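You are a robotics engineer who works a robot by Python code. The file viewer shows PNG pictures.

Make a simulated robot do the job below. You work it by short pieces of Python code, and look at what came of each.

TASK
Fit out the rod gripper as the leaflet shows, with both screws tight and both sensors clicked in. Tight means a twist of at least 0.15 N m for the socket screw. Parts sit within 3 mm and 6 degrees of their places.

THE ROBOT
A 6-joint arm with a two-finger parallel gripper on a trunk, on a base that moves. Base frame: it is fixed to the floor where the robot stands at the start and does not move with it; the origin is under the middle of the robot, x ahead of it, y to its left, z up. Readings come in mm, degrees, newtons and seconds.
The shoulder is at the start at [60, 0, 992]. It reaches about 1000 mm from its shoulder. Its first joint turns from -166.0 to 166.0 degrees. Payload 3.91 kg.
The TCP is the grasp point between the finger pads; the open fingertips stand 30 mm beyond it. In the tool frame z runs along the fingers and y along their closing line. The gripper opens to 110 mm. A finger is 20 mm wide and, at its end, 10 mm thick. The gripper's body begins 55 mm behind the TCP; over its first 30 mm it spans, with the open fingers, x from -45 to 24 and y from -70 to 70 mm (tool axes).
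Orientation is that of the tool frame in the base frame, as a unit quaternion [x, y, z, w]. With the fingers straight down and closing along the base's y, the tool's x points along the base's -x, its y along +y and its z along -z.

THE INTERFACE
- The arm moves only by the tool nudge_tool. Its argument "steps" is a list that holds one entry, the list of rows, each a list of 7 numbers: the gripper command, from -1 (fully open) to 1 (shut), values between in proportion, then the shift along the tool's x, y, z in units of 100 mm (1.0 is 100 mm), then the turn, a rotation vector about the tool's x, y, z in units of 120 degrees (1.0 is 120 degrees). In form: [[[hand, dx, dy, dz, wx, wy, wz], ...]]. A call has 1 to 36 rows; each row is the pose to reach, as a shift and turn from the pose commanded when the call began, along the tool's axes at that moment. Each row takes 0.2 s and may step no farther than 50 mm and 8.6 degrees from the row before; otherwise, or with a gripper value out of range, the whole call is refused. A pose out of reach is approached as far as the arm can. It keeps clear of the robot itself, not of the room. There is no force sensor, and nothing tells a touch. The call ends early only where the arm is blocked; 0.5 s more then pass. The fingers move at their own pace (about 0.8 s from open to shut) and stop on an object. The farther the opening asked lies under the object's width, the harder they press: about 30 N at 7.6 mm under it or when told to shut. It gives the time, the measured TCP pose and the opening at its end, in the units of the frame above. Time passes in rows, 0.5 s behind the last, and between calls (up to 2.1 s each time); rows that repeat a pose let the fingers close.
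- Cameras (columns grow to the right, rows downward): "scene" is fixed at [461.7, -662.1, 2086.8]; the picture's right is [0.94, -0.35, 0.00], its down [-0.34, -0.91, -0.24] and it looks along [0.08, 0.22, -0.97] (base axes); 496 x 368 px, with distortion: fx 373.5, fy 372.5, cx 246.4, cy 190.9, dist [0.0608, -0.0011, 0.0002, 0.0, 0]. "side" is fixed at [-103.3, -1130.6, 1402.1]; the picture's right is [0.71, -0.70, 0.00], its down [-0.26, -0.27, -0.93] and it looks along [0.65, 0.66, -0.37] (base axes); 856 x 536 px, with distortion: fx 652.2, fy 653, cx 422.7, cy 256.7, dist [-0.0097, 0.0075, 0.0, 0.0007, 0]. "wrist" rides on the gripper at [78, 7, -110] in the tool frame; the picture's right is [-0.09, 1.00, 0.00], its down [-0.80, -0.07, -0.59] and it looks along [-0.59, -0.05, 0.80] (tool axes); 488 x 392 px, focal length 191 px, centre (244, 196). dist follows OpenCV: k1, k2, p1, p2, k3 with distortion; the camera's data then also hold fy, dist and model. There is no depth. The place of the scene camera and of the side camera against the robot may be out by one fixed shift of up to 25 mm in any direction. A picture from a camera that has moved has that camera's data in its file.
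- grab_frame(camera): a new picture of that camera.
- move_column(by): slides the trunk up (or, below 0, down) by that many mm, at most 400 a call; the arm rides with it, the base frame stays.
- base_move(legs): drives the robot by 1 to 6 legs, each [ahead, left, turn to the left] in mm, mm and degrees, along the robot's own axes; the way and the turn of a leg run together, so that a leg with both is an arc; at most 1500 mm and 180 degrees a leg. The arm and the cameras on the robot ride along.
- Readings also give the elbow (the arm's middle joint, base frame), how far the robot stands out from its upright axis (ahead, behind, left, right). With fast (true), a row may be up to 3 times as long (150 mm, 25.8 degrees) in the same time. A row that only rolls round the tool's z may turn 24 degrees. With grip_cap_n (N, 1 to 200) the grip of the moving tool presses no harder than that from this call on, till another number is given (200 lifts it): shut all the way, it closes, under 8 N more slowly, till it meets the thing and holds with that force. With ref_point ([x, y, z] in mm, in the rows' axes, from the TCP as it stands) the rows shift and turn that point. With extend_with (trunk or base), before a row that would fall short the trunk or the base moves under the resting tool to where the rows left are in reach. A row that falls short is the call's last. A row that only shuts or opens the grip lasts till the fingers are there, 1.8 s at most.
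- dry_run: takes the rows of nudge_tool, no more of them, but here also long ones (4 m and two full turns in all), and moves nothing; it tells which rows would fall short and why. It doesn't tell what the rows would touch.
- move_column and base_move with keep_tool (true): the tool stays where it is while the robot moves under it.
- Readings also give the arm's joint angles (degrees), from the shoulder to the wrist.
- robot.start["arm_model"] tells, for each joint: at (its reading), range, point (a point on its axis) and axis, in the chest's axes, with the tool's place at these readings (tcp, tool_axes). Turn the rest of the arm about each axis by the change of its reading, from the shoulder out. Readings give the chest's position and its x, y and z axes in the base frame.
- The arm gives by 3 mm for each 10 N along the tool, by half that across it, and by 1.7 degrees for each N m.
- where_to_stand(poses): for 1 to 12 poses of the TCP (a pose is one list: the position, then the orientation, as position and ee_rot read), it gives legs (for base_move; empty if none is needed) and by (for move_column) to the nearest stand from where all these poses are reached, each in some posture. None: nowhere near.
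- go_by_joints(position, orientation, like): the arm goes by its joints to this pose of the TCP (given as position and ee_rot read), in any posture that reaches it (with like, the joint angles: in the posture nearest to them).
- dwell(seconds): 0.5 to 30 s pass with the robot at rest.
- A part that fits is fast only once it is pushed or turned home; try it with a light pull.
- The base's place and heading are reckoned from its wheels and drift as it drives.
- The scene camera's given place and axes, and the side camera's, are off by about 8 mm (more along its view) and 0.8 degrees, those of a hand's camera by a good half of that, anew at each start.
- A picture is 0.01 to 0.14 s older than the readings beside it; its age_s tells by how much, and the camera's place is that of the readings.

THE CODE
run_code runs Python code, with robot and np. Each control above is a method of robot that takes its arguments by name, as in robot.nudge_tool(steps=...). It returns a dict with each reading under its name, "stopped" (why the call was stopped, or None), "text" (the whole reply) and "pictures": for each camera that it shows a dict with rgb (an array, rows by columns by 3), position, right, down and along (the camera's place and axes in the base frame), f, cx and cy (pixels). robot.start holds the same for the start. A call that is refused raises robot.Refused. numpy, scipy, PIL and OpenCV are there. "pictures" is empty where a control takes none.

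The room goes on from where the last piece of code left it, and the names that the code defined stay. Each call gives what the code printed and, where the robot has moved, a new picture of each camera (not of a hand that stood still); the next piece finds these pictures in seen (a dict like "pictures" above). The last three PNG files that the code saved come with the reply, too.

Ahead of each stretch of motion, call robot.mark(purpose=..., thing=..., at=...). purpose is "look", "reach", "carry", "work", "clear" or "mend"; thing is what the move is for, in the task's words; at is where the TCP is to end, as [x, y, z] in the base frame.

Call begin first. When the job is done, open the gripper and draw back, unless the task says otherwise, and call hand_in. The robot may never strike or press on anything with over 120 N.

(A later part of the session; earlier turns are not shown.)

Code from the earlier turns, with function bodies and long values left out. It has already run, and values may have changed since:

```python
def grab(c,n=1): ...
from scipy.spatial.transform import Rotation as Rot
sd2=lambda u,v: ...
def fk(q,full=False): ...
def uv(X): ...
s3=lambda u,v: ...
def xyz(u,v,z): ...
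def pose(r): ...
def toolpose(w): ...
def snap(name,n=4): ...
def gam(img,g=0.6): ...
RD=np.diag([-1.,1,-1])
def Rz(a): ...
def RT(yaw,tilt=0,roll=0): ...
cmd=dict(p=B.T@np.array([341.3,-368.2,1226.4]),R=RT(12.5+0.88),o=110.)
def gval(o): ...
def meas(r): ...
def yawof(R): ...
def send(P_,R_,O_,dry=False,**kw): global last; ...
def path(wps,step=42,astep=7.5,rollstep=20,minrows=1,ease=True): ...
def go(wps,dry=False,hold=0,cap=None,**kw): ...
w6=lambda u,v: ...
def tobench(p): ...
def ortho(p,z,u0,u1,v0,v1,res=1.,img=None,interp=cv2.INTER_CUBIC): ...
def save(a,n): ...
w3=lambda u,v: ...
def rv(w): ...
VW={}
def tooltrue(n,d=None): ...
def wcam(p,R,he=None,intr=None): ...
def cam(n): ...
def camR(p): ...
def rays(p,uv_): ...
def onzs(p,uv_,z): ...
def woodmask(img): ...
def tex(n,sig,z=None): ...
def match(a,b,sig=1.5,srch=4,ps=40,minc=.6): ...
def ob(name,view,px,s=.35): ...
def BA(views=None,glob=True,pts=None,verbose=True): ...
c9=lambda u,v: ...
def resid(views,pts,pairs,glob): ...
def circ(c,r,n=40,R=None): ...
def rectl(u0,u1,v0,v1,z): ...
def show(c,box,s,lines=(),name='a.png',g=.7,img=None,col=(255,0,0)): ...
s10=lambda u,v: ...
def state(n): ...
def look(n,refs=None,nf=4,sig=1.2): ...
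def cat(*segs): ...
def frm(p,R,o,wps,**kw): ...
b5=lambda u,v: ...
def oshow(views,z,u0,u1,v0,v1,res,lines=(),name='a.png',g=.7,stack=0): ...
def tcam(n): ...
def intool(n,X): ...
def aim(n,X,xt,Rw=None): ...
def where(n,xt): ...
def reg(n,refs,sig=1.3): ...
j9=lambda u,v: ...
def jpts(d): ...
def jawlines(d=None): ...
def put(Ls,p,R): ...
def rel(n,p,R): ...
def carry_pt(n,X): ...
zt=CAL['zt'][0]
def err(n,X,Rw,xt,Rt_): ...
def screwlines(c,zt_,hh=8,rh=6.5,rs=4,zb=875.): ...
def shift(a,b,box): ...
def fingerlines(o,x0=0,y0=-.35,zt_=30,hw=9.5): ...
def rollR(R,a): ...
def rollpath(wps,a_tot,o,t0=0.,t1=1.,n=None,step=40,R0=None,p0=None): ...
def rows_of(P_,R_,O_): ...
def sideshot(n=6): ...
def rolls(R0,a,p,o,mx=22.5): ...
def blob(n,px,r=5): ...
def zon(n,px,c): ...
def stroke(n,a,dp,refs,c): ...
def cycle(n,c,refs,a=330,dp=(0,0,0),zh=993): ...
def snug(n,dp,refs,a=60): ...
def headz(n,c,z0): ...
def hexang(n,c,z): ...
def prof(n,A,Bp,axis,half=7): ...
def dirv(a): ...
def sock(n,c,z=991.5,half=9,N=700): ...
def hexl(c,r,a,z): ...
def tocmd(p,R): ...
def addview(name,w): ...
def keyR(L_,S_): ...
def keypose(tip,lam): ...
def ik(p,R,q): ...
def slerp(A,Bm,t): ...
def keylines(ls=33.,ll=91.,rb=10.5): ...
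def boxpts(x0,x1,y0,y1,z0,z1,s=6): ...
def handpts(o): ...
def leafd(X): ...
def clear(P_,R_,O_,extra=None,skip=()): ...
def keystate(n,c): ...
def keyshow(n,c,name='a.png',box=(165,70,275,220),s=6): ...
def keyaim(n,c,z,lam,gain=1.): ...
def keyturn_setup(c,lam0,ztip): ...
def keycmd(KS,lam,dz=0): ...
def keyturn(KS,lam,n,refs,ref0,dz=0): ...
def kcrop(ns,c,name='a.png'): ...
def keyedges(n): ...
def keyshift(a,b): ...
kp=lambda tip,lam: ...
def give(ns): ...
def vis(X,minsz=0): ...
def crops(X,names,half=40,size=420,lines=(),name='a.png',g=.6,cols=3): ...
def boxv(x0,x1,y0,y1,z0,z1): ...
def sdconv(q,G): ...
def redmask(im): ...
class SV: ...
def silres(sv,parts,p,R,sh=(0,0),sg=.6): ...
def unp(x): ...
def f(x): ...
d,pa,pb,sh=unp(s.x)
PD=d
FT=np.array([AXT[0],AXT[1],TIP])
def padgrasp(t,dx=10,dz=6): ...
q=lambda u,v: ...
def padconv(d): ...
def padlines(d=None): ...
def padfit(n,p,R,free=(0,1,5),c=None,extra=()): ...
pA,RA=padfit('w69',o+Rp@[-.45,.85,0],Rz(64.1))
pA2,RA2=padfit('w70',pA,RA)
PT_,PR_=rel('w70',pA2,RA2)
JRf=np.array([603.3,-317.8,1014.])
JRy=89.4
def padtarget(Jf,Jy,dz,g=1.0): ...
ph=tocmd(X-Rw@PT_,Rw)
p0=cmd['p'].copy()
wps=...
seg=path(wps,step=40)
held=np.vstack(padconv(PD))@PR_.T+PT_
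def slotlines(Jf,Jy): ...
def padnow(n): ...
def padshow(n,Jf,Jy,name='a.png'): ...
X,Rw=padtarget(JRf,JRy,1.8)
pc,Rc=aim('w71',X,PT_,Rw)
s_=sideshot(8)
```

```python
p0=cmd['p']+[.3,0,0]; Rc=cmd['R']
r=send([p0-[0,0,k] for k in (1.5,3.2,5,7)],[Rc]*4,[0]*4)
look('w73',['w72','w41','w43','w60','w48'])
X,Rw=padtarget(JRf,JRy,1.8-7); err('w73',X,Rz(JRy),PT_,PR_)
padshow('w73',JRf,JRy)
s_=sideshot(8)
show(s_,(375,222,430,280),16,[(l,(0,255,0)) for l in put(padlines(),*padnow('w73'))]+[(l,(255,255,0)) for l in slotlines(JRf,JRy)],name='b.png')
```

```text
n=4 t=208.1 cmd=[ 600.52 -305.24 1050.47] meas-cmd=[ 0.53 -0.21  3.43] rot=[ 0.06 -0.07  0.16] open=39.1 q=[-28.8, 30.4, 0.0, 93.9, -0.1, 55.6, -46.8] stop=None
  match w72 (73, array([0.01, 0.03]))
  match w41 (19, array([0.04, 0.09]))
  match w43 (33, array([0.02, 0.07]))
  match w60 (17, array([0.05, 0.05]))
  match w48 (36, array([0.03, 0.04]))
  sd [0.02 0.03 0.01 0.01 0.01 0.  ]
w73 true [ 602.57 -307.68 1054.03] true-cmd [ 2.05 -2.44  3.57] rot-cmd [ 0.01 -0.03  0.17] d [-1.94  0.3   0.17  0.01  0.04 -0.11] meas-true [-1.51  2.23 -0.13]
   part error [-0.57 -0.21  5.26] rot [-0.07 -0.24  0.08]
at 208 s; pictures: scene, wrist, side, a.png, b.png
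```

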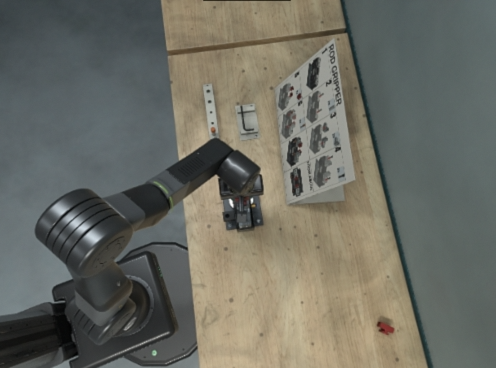

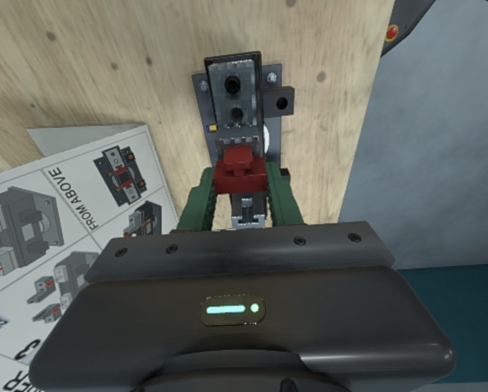

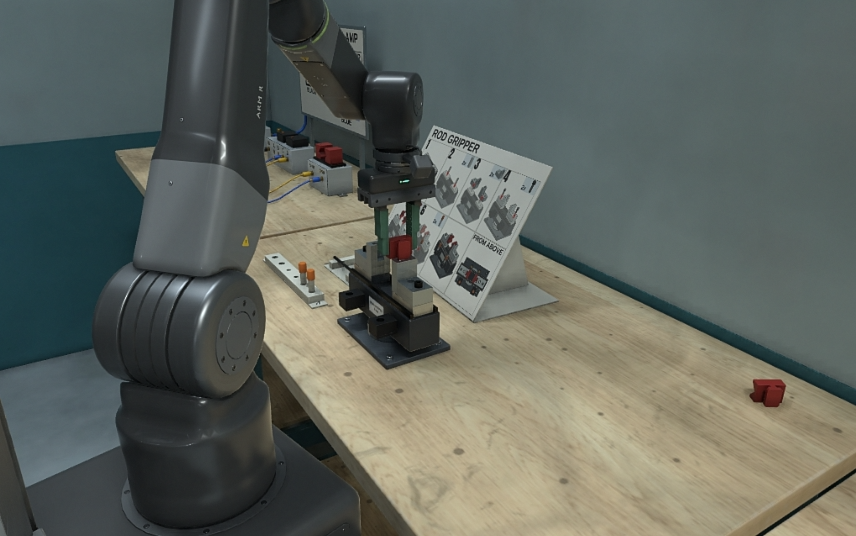

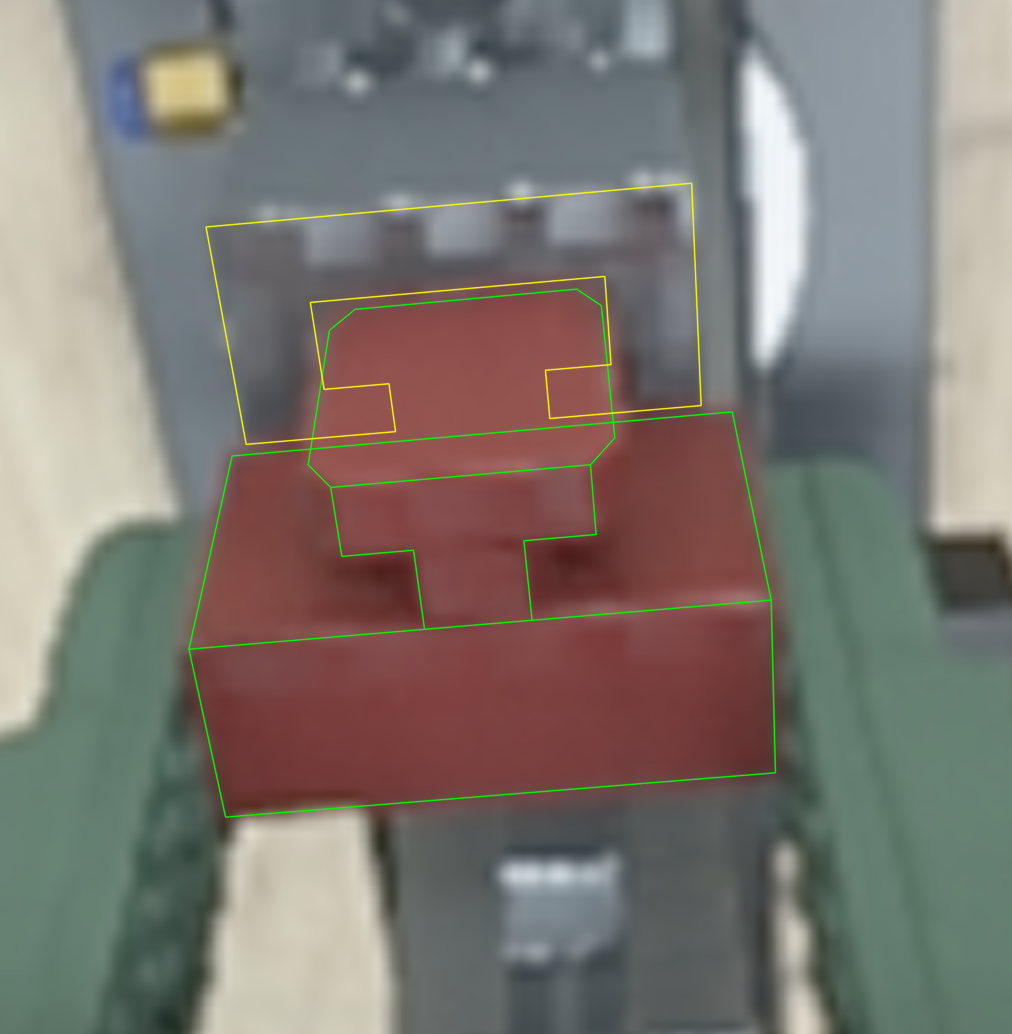

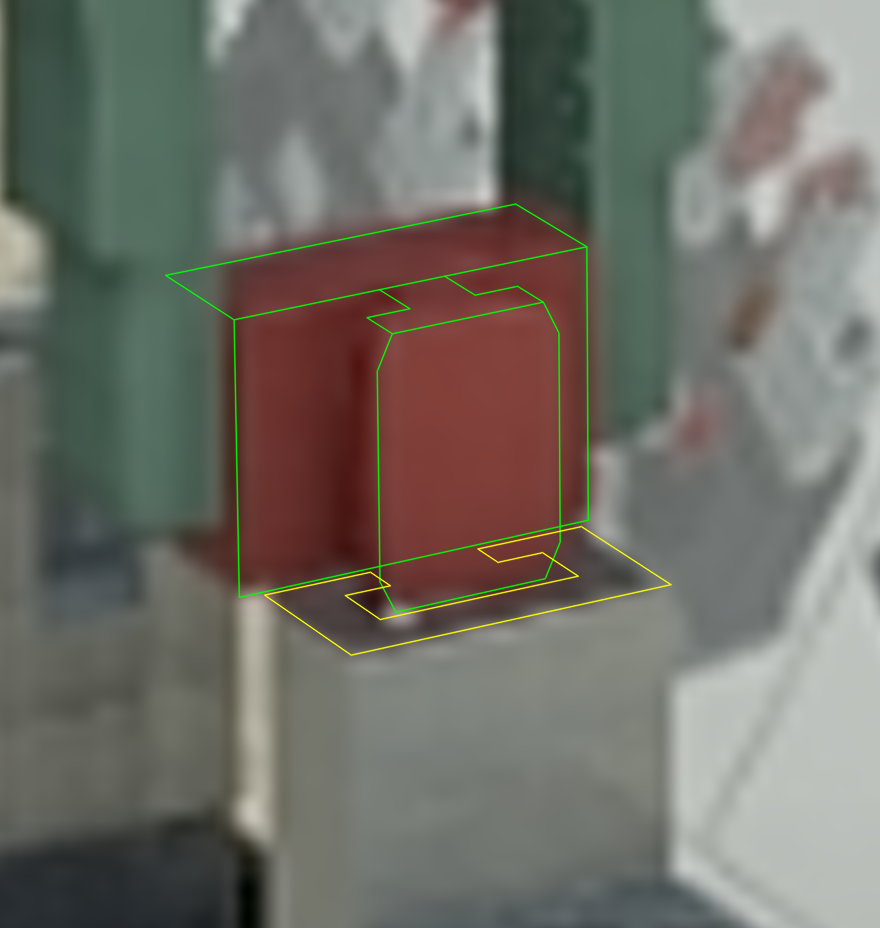

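```python
c2=dict(cam('w73')); c2['rgb']=grab('wrist',16)['rgb']; VW['w73']['rgb']=c2['rgb']
a=show(c2,(205,128,275,172),16,name='a.png',g=.55)
s_=sideshot(20); s73=s_
show(s_,(380,240,425,272),24,name='b.png',g=.6)
y=s_['rgb']@[.299,.587,.114]
show(s_,(380,240,425,272),24,name='c.png',g=.6,img=np.dstack([y]*3)*1.4)
```

```text
at 208 s; pictures: a.png, b.png, c.png
```

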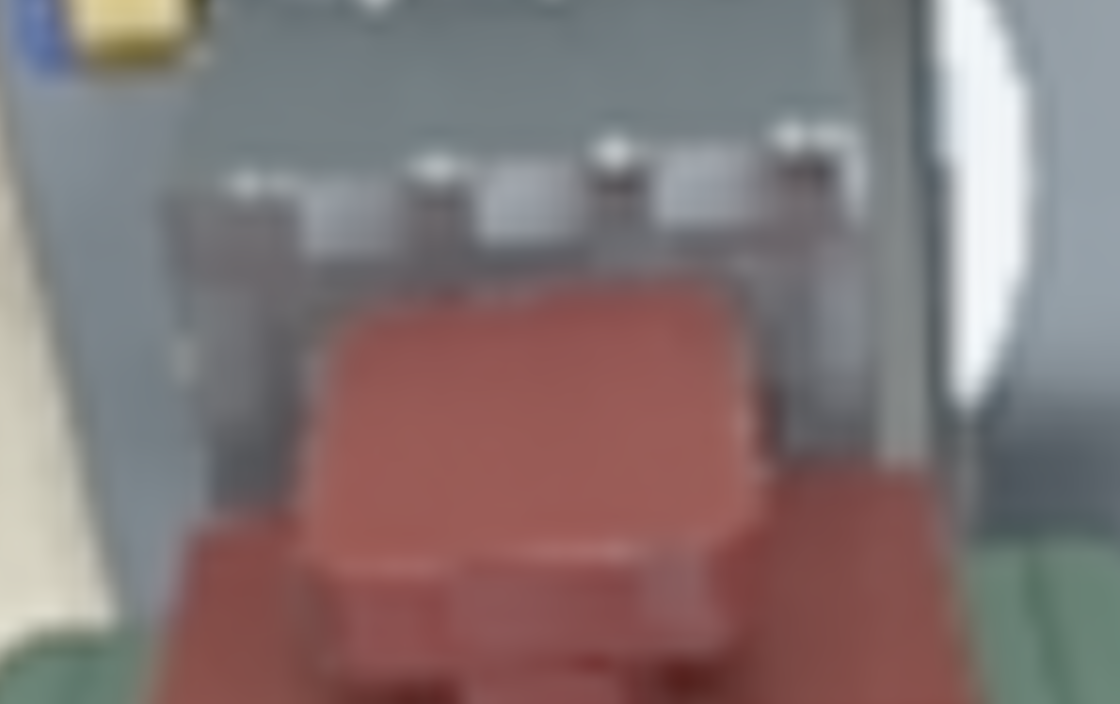

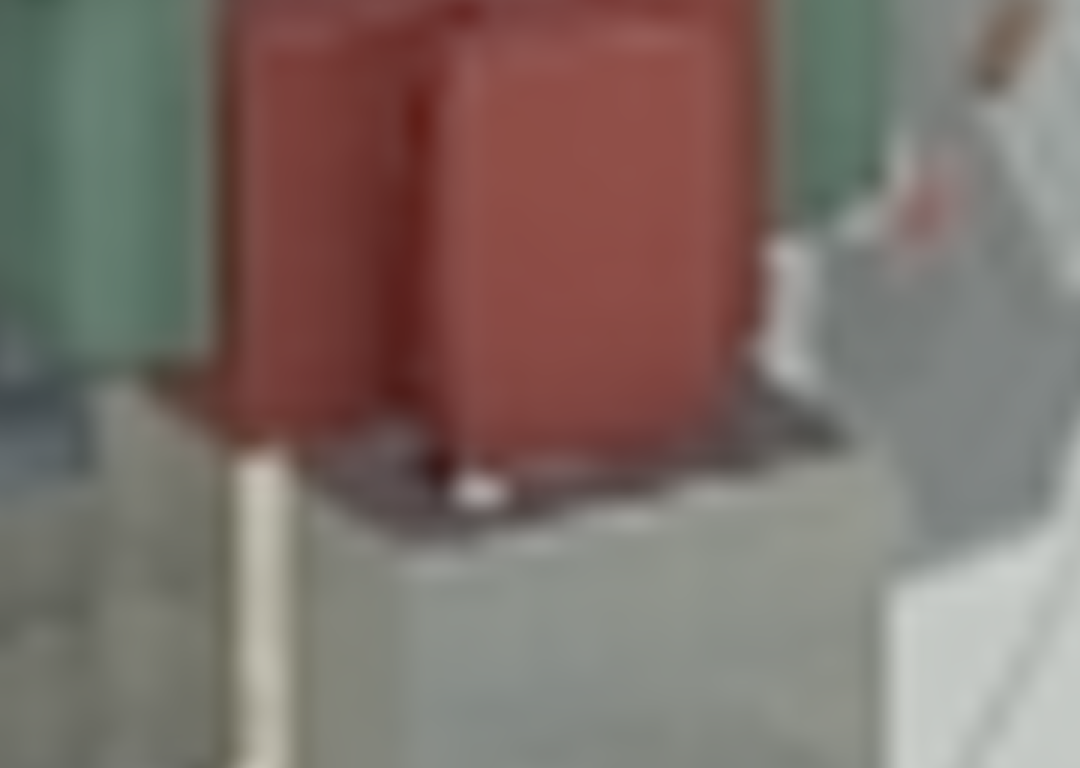

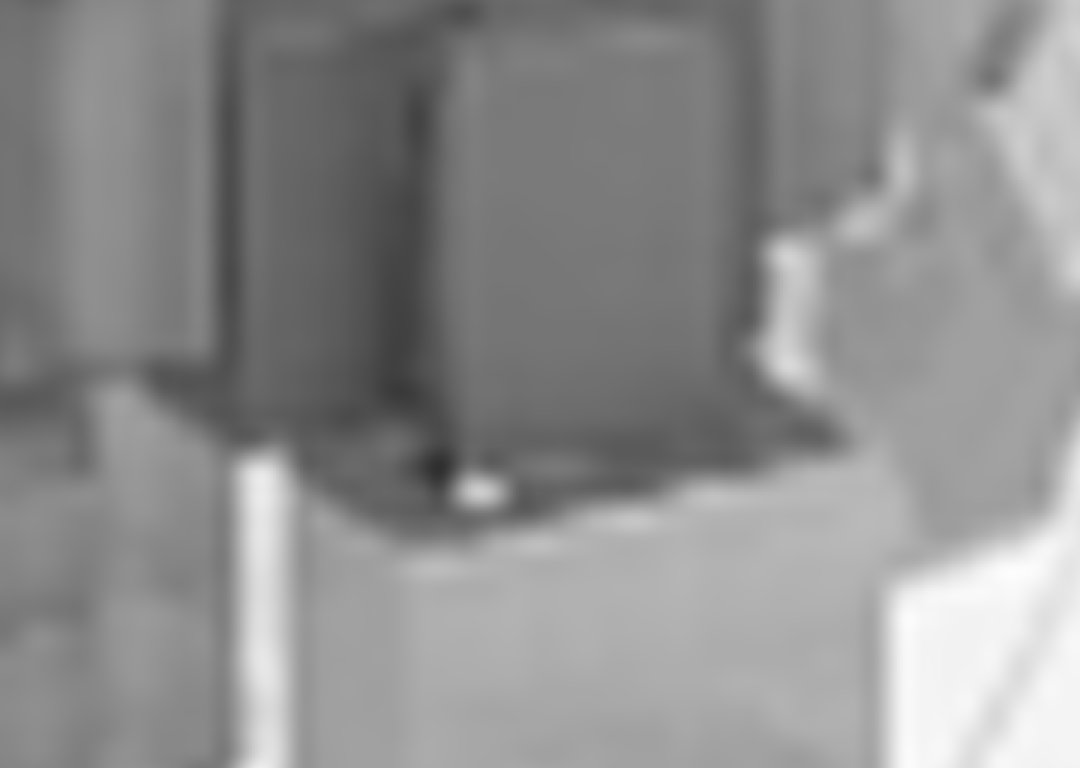

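```python
pB,RB=padfit('w15',np.array([pb[0],pb[1],zt]),Rz(pb[2]))
a=show('w15',(35,90,115,150),14,name='a.png',g=.55)
b=show('w15',(35,90,115,150),14,[(l,(0,255,0)) for l in put(padlines(),pB,RB)],name=None,g=.55)
save(np.vstack([a,b]),'a.png')
ims=[show(n,(205,128,277,200),7,name=None,g=.55) for n in ('w70','w72','w73')]
save(np.hstack(ims),'b.png')
Y=lambda n:VW[n]['rgb']@[.299,.587,.114]
np.set_printoptions(linewidth=220)
for x in (220,232,243,258):
    print('col',x)
    for n in ('w70','w71','w72','w73'):
        print(n,np.round(Y(n)[134:196,x-1:x+2].mean(1)).astype(int))
```

```text
padfit [ 0.87 -0.68  0.35] 12.2
col 220
w70 [142 141 140 138 137 136 135 133 132 133 133 133 134 134 131 127 125 123 121 117 112 107 106 107 109 107  76  46  40  43  43  44  45  45  46  47  48  50  50  51  51  50  52  57  62  56  55  54  53  51  50  47  46  44
  43  43  42  41  37  37  61  95]
w71 [ 71  71  71  80  96  63  44  46  47  47  53  59  63  59  55  50  49  47  47  49  53  56  60  63  67  71  61  47  44  44  44  44  45  45  45  45  46  47  47  48  47  46  48  49  43  44  46  44  42  38  37  36  35  34
  34  33  33  32  27  35  98 165]
w72 [ 67  68  66  75  95  78  73  72  67  55  55  56  55  53  52  52  54  54  49  46  44  42  33  31  43  64  56  43  40  41  40  40  41  42  42  42  42  43  45  45  45  45  46  48  42  43  44  42  41  37  35  34  34  32
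  32  32  31  31  25  34  95 160]
w73 [ 68  69  69  68  81 105  74  57  57  55  52  52  55  56  55  54  52  52  51  49  44  40  36  36  37  39  44  44  42  43  42  42  42  43  43  44  44  45  46  47  47  47  48  49  44  45  46  44  43  38  37  36  35  34
  34  34  33  32  27  35  97 164]
col 232
w70 [146 145 144 143 142 142 141 139 136 128 121 121 117  70  45  51  52  52  55  58  60  61  62  63  63  65  64  63  66  70  60  55  56  56  56  55  43  34  33  34  33  31  41  60  59  55  55  54  53  53  53  52  52  52
  51  51  51  50  48  77 121 123]
w71 [ 70  68  88 122  80  48  54  53  48  42  40  40  50  52  50  50  51  55  56  57  58  59  59  59  59  59  59  58  60  61  51  47  47  47  46  44  30  20  21  22  23  25  33  48  50  48  47  46  43  42  41  41  41  40
  40  38  38  38  35  36  35  38]
w72 [68 67 72 87 86 84 84 77 51 40 41 42 49 49 47 49 50 52 53 54 55 55 56 56 56 56 56 56 58 58 49 44 44 44 44 43 29 18 18 20 21 24 33 47 48 46 45 44 41 40 39 39 38 38 37 36 36 36 34 39 44 46]
w73 [ 70  70  68  88 122  76  49  50  48  44  42  41  40  45  47  50  52  53  55  56  57  58  58  58  58  58  58  58  60  61  51  46  46  46  46  44  32  22  22  23  24  26  34  49  50  48  47  46  43  42  41  41  40  40
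  39  38  37  37  35  42  49  44]
col 243
w70 [146 145 144 144 144 143 141 134 128 125 127 124  75  49  52  54  55  55  58  59  61  62  64  64  65  65  64  68  78  64  56  56  56  56  54  38  39  42  41  42  44  49  57  55  54  54  54  52  52  52  52  52  52  51
  51  51  50  47  78 133 139 140]
w71 [ 69  90 126  81  43  45  52  48  43  42  48  65  56  52  54  56  56  56  57  58  58  58  59  59  59  59  59  64  72  51  43  44  44  45  43  31  34  37  36  38  40  43  47  49  47  47  46  43  42  42  42  42  41  40
  40  40  40  40  40  42  42  42]
w72 [ 66  77 106  92  73  71  70  50  41  43  48  58  52  49  52  53  53  54  55  55  56  56  56  57  56  57  56  61  69  49  41  42  42  42  40  29  33  35  35  37  38  41  45  46  45  44  44  42  40  40  40  40  39  39
  38  38  38  38  38  37  37  37]
w73 [ 70  68  90 127  77  41  51  49  52  54  53  47  46  47  51  53  54  55  57  57  58  58  58  59  59  58  58  63  72  51  42  43  44  44  42  31  34  37  36  38  40  43  47  48  47  46  46  43  42  42  42  42  42  41
  40  40  40  40  40  38  38  38]
col 258
w70 [154 153 151 151 150 150 150 150 150 150 151 148 145 140 136 134 131 127 121 116 112 112 109  62  33  36  38  38  40  41  42  43  43  44  46  47  48  50  50  54  66  59  52  50  50  49  47  46  47  47  46  45  44  44
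  45  44  45  85 137 141 139 143]
w71 [ 84 126 133 121 112 104  82  74  75  74  72  70  68  64  55  52  48  49  60  64  64  66  80  56  36  37  39  40  42  42  42  42  42  43  43  44  44  45  44  49  61  52  46  45  44  42  39  39  38  37  36  36  36  36
  35  35  35  39  44  45  45  45]
w72 [ 76 100 107 102  98  90  69  58  57  57  57  58  57  59  63  66  67  69  71  75  75  63  63  49  37  38  40  40  42  41  41  42  42  42  43  43  43  43  42  48  59  50  44  43  42  41  38  37  37  36  35  35  35  34
  34  34  34  37  41  41  42  42]
w73 [ 72  81 104  97  96  94  86  77  67  69  72  74  76  76  75  74  70  62  57  51  44  43  40  38  38  39  41  41  42  43  43  43  43  43  43  44  44  45  44  49  60  53  46  45  43  42  40  39  38  37  36  36  36  36
  35  35  35  38  43  43  43  44]
at 208 s; pictures: a.png, b.png
```

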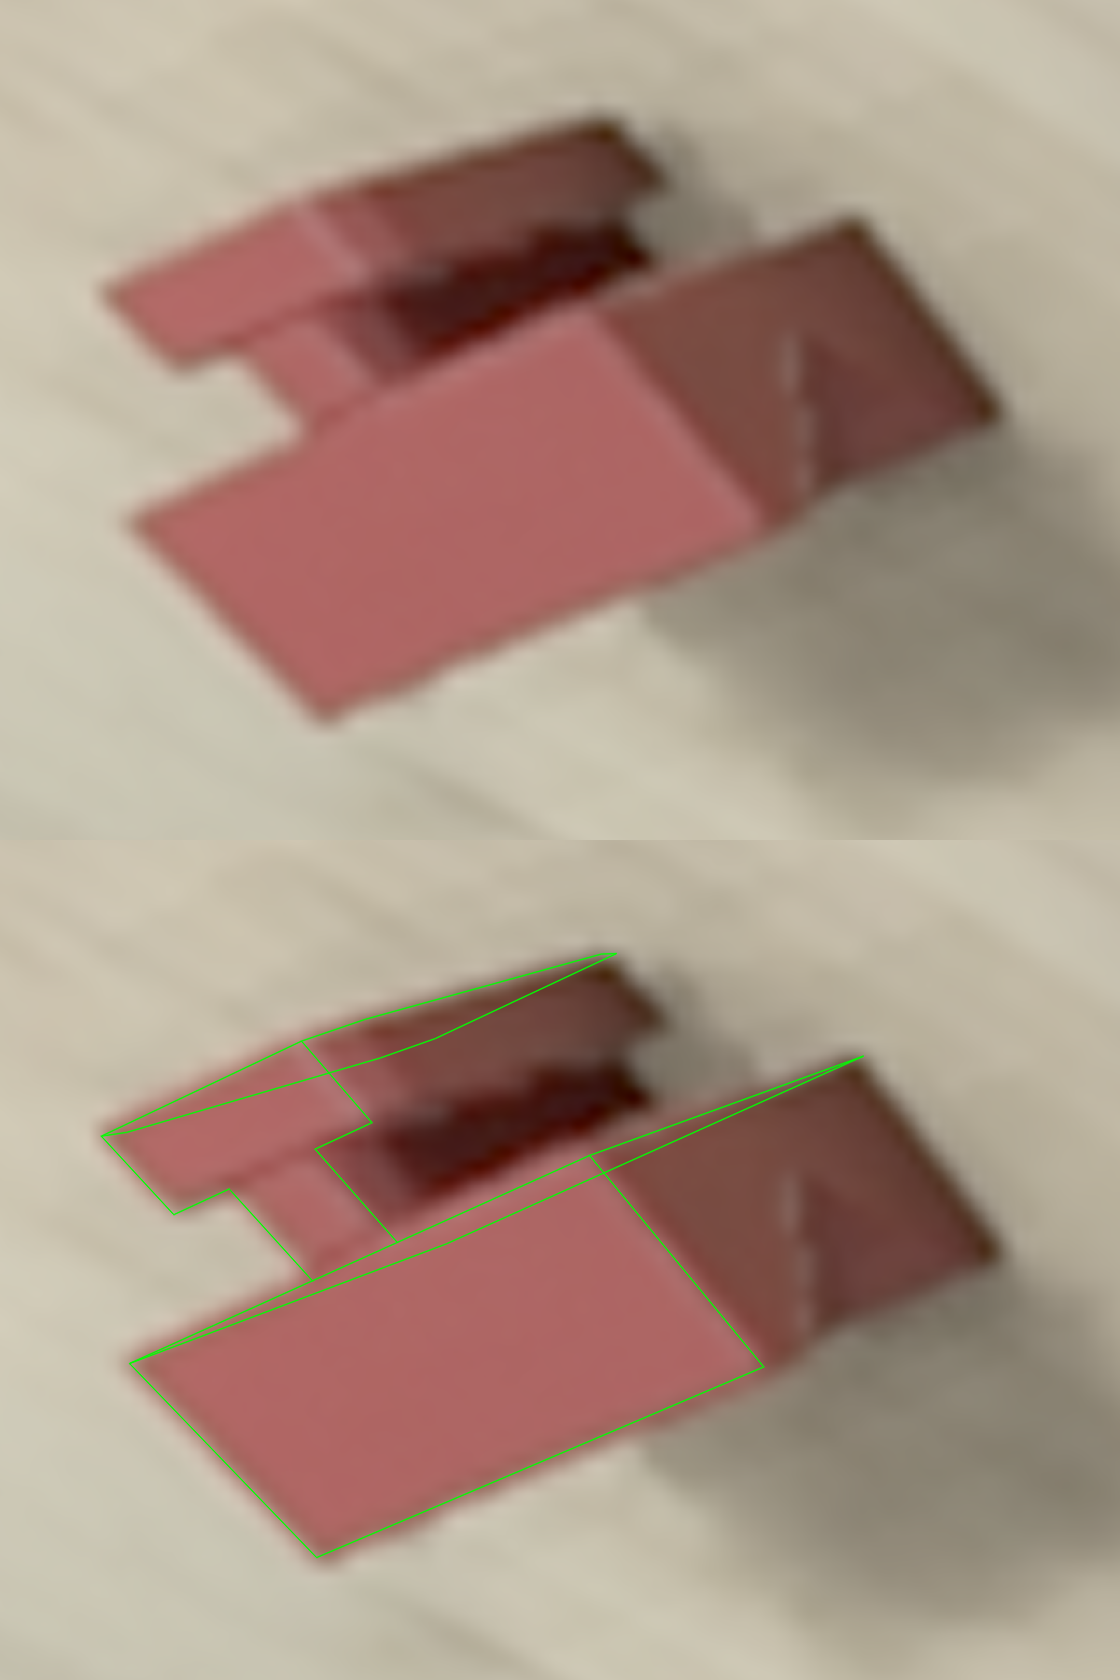

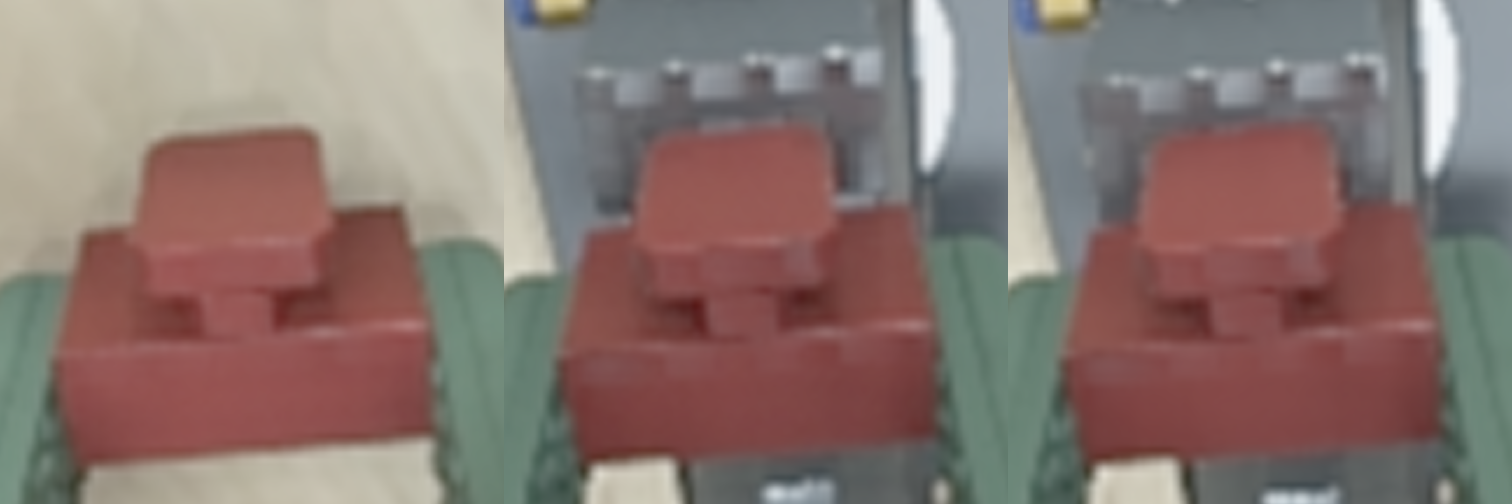

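```python
robot.mark(purpose='mend',thing='first pad',at=xyz(*(cmd['p']+[.5,1,0])).tolist())
p0=cmd['p'].copy(); Rc=cmd['R']
r=send([p0+d for d in ([0,0,4.3],[.4,.7,4.3],[.5,1.1,3.5],[.5,1.1,1.])],[Rc]*4,[0]*4)
look('w74',['w73','w41','w43','w60','w48'])
X,Rw=padtarget(JRf,JRy,1.8-6); err('w74',X,Rz(JRy),PT_,PR_)
padshow('w74',JRf,JRy)
for x in (220,258): print(np.round(Y('w74')[134:170,x-1:x+2].mean(1)).astype(int))
```

```text
n=4 t=209.4 cmd=[ 601.02 -304.14 1051.47] meas-cmd=[ 2.05 -0.25  0.13] rot=[ 0.06 -0.07  0.16] open=39.1 q=[-28.8, 30.6, 0.0, 93.8, -0.1, 55.4, -46.9] stop=None
  match w73 (73, array([0.01, 0.01]))
  match w41 (19, array([0.03, 0.08]))
  match w43 (32, array([0.02, 0.07]))
  match w60 (17, array([0.05, 0.07]))
  match w48 (36, array([0.03, 0.04]))
  sd [0.02 0.03 0.01 0.01 0.01 0.  ]
w74 true [ 603.53 -306.97 1052.36] true-cmd [ 2.5  -2.83  0.89] rot-cmd [ 0.05 -0.02  0.16] d [-1.64 -0.82 -0.41  0.04  0.01 -0.12] meas-true [-0.45  2.59 -0.76]
   part error [0.38 0.52 2.59] rot [-0.03 -0.23  0.08]
[71 72 73 71 77 95 88 78 76 71 58 54 54 54 51 48 44 43 43 41 39 37 38 39 40 43 41 39 39 40 40 42 44 43 44 44]
[ 73  94 154 180 172 163 156 120 107 101  95  84  75  67  59  56  56  54  46  43  44  43  39  33  33  35  36  36  39  40  40  41  41  42  43  44]
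at 209 s; pictures: scene, wrist, side, a.png
```

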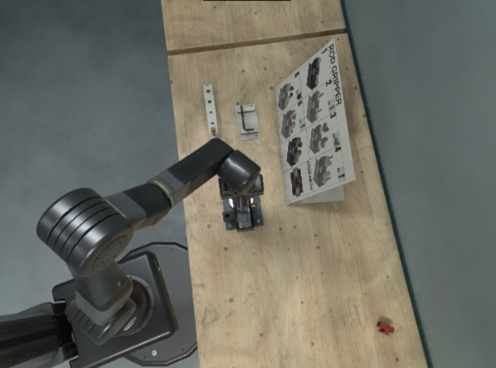

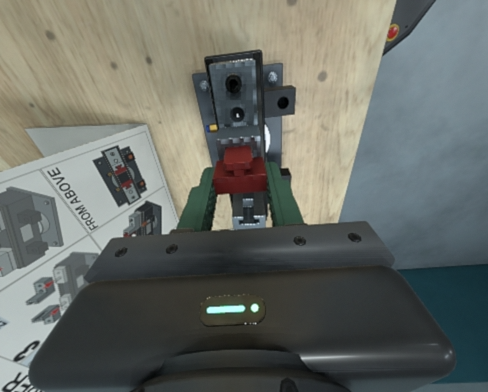

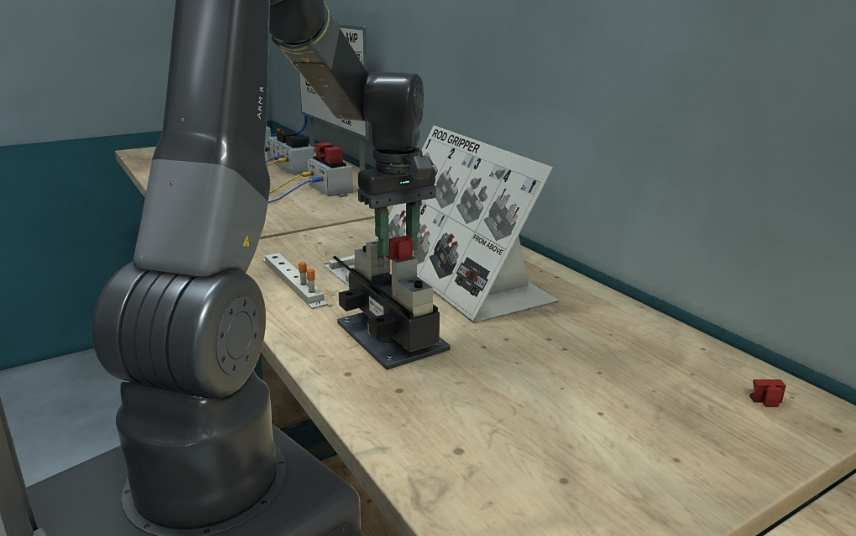

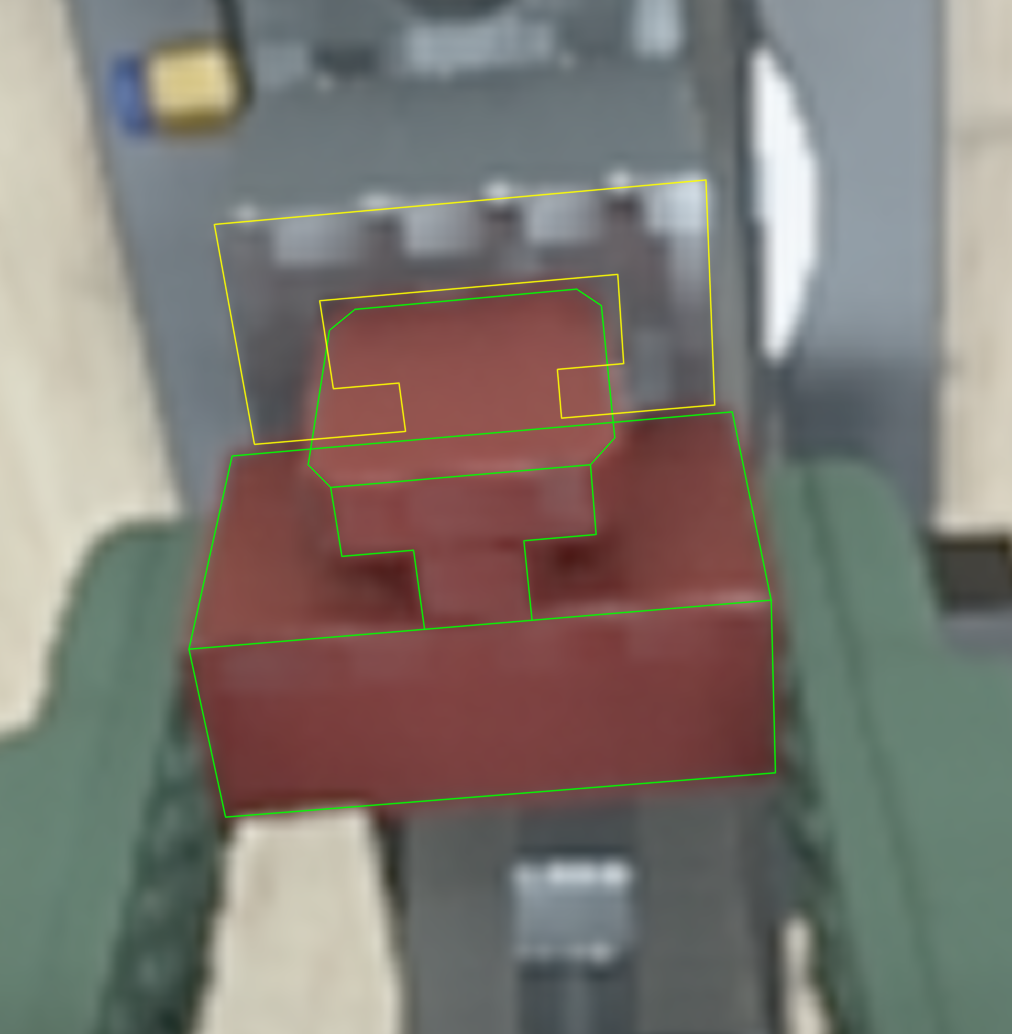

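```python
p0=cmd['p'].copy(); Rc=cmd['R']
robot.mark(purpose='carry',thing='first pad',at=xyz(*(p0-[0,0,27.5])).tolist())
r=send([p0-[0.1,0,k] for k in (2,4.5,7.3,10)],[Rc]*4,[0]*4)
look('w75',['w74','w41','w43','w60','w48'])
X,Rw=padtarget(JRf,JRy,-11.6); err('w75',X,Rz(JRy),PT_,PR_)
padshow('w75',JRf,JRy)
```

```text
n=4 t=210.8 cmd=[ 600.92 -304.14 1041.47] meas-cmd=[ 0.9  -0.63 -0.67] rot=[ 0.06 -0.07  0.16] open=39.1 q=[-28.8, 31.7, 0.0, 94.5, -0.1, 53.6, -46.8] stop=None
  match w74 (68, array([0.02, 0.03]))
  match w41 (18, array([0.03, 0.06]))
  match w43 (31, array([0.03, 0.07]))
  match w60 (17, array([0.06, 0.1 ]))
  match w48 (33, array([0.02, 0.04]))
  sd [0.03 0.03 0.01 0.01 0.01 0.  ]
w75 true [ 603.04 -306.82 1040.9 ] true-cmd [ 2.12 -2.69 -0.57] rot-cmd [ 0.05 -0.01  0.16] d [-0.85 -0.39 -0.17  0.03 -0.01 -0.07] meas-true [-1.21  2.06 -0.1 ]
   part error [-0.12  0.67 -1.48] rot [-0.04 -0.22  0.08]
at 211 s; pictures: scene, wrist, side, a.png
```

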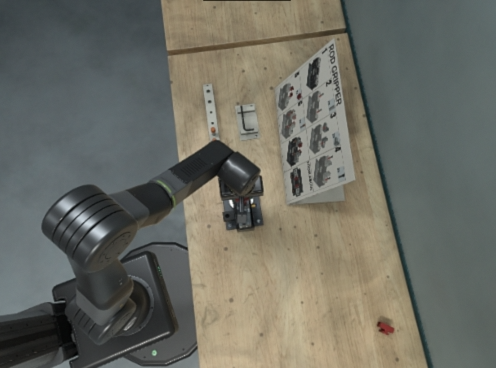

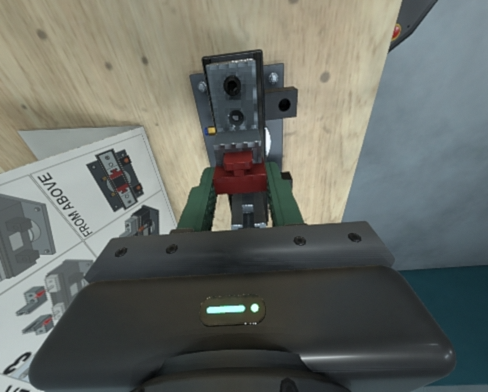

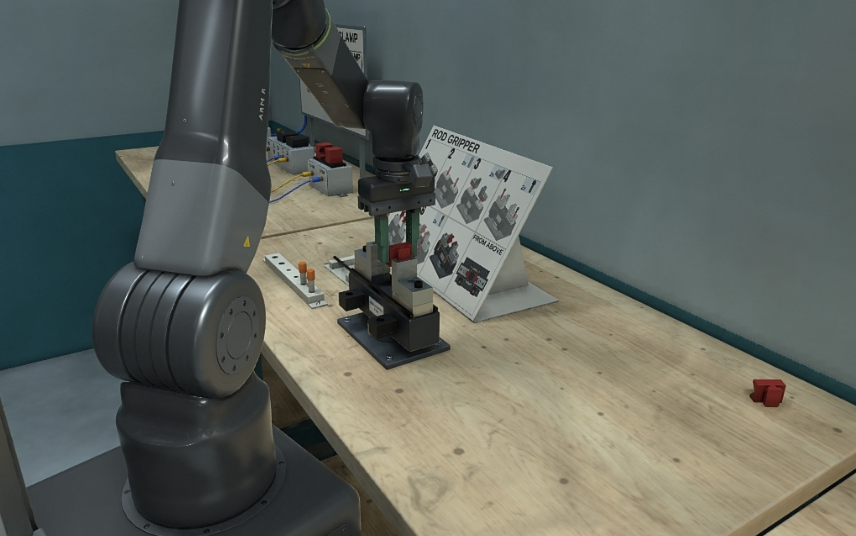

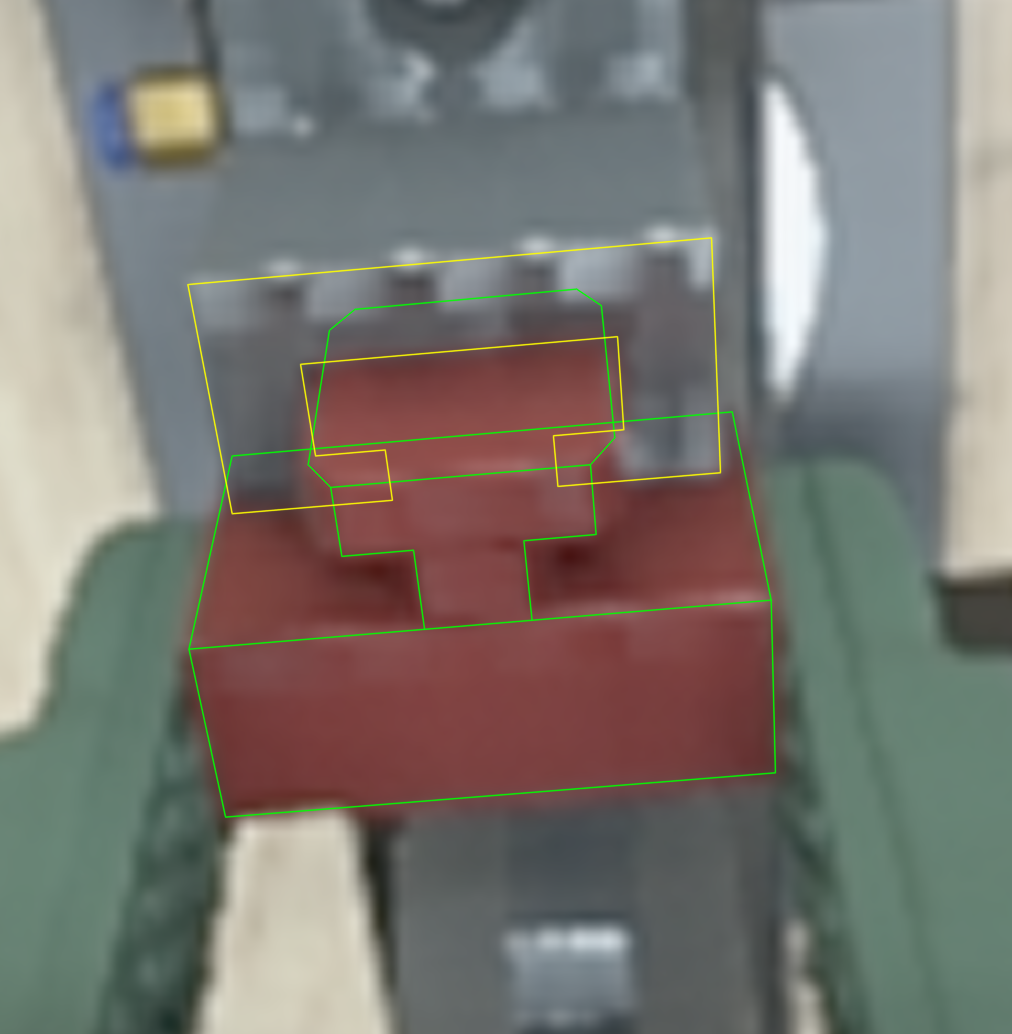

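```python
p0=cmd['p'].copy(); Rc=cmd['R']
r=send([p0-[0,0,k] for k in (3,7.5,12,15.5,18.5,21)],[Rc]*6,[0]*6)
look('w76',['w75','w41','w43','w60','w48'])
X,Rw=padtarget(JRf,JRy,-29); err('w76',X,Rz(JRy),PT_,PR_)
padshow('w76',JRf,JRy); show('w76',(196,120,288,214),11,name='b.png',g=.6)
s_=sideshot(8); show(s_,(370,235,430,295),16,name='c.png')
```

```text
n=6 t=212.3 cmd=[ 600.92 -304.14 1020.47] meas-cmd=[0.98 0.42 3.83] rot=[-0.03  0.01  0.16] open=39.1 q=[-29.0, 33.4, 0.0, 95.4, -0.3, 51.0, -46.6] stop=None
  match w75 (62, array([0.02, 0.04]))
  match w41 (18, array([0.04, 0.08]))
  match w43 (30, array([0.02, 0.07]))
  match w60 (16, array([0.05, 0.09]))
  match w48 (28, array([0.02, 0.06]))
  sd [0.03 0.03 0.01 0.01 0.01 0.  ]
w76 true [ 602.5  -306.24 1024.04] true-cmd [ 1.58 -2.1   3.57] rot-cmd [-0.05 -0.09  0.19] d [-0.5   1.36  1.01  0.05 -0.06  0.01] meas-true [-0.59  2.52  0.26]
   part error [-0.59  1.18 -0.92] rot [-0.13 -0.3   0.11]
at 212 s; pictures: scene, wrist, side, a.png, b.png, c.png
```

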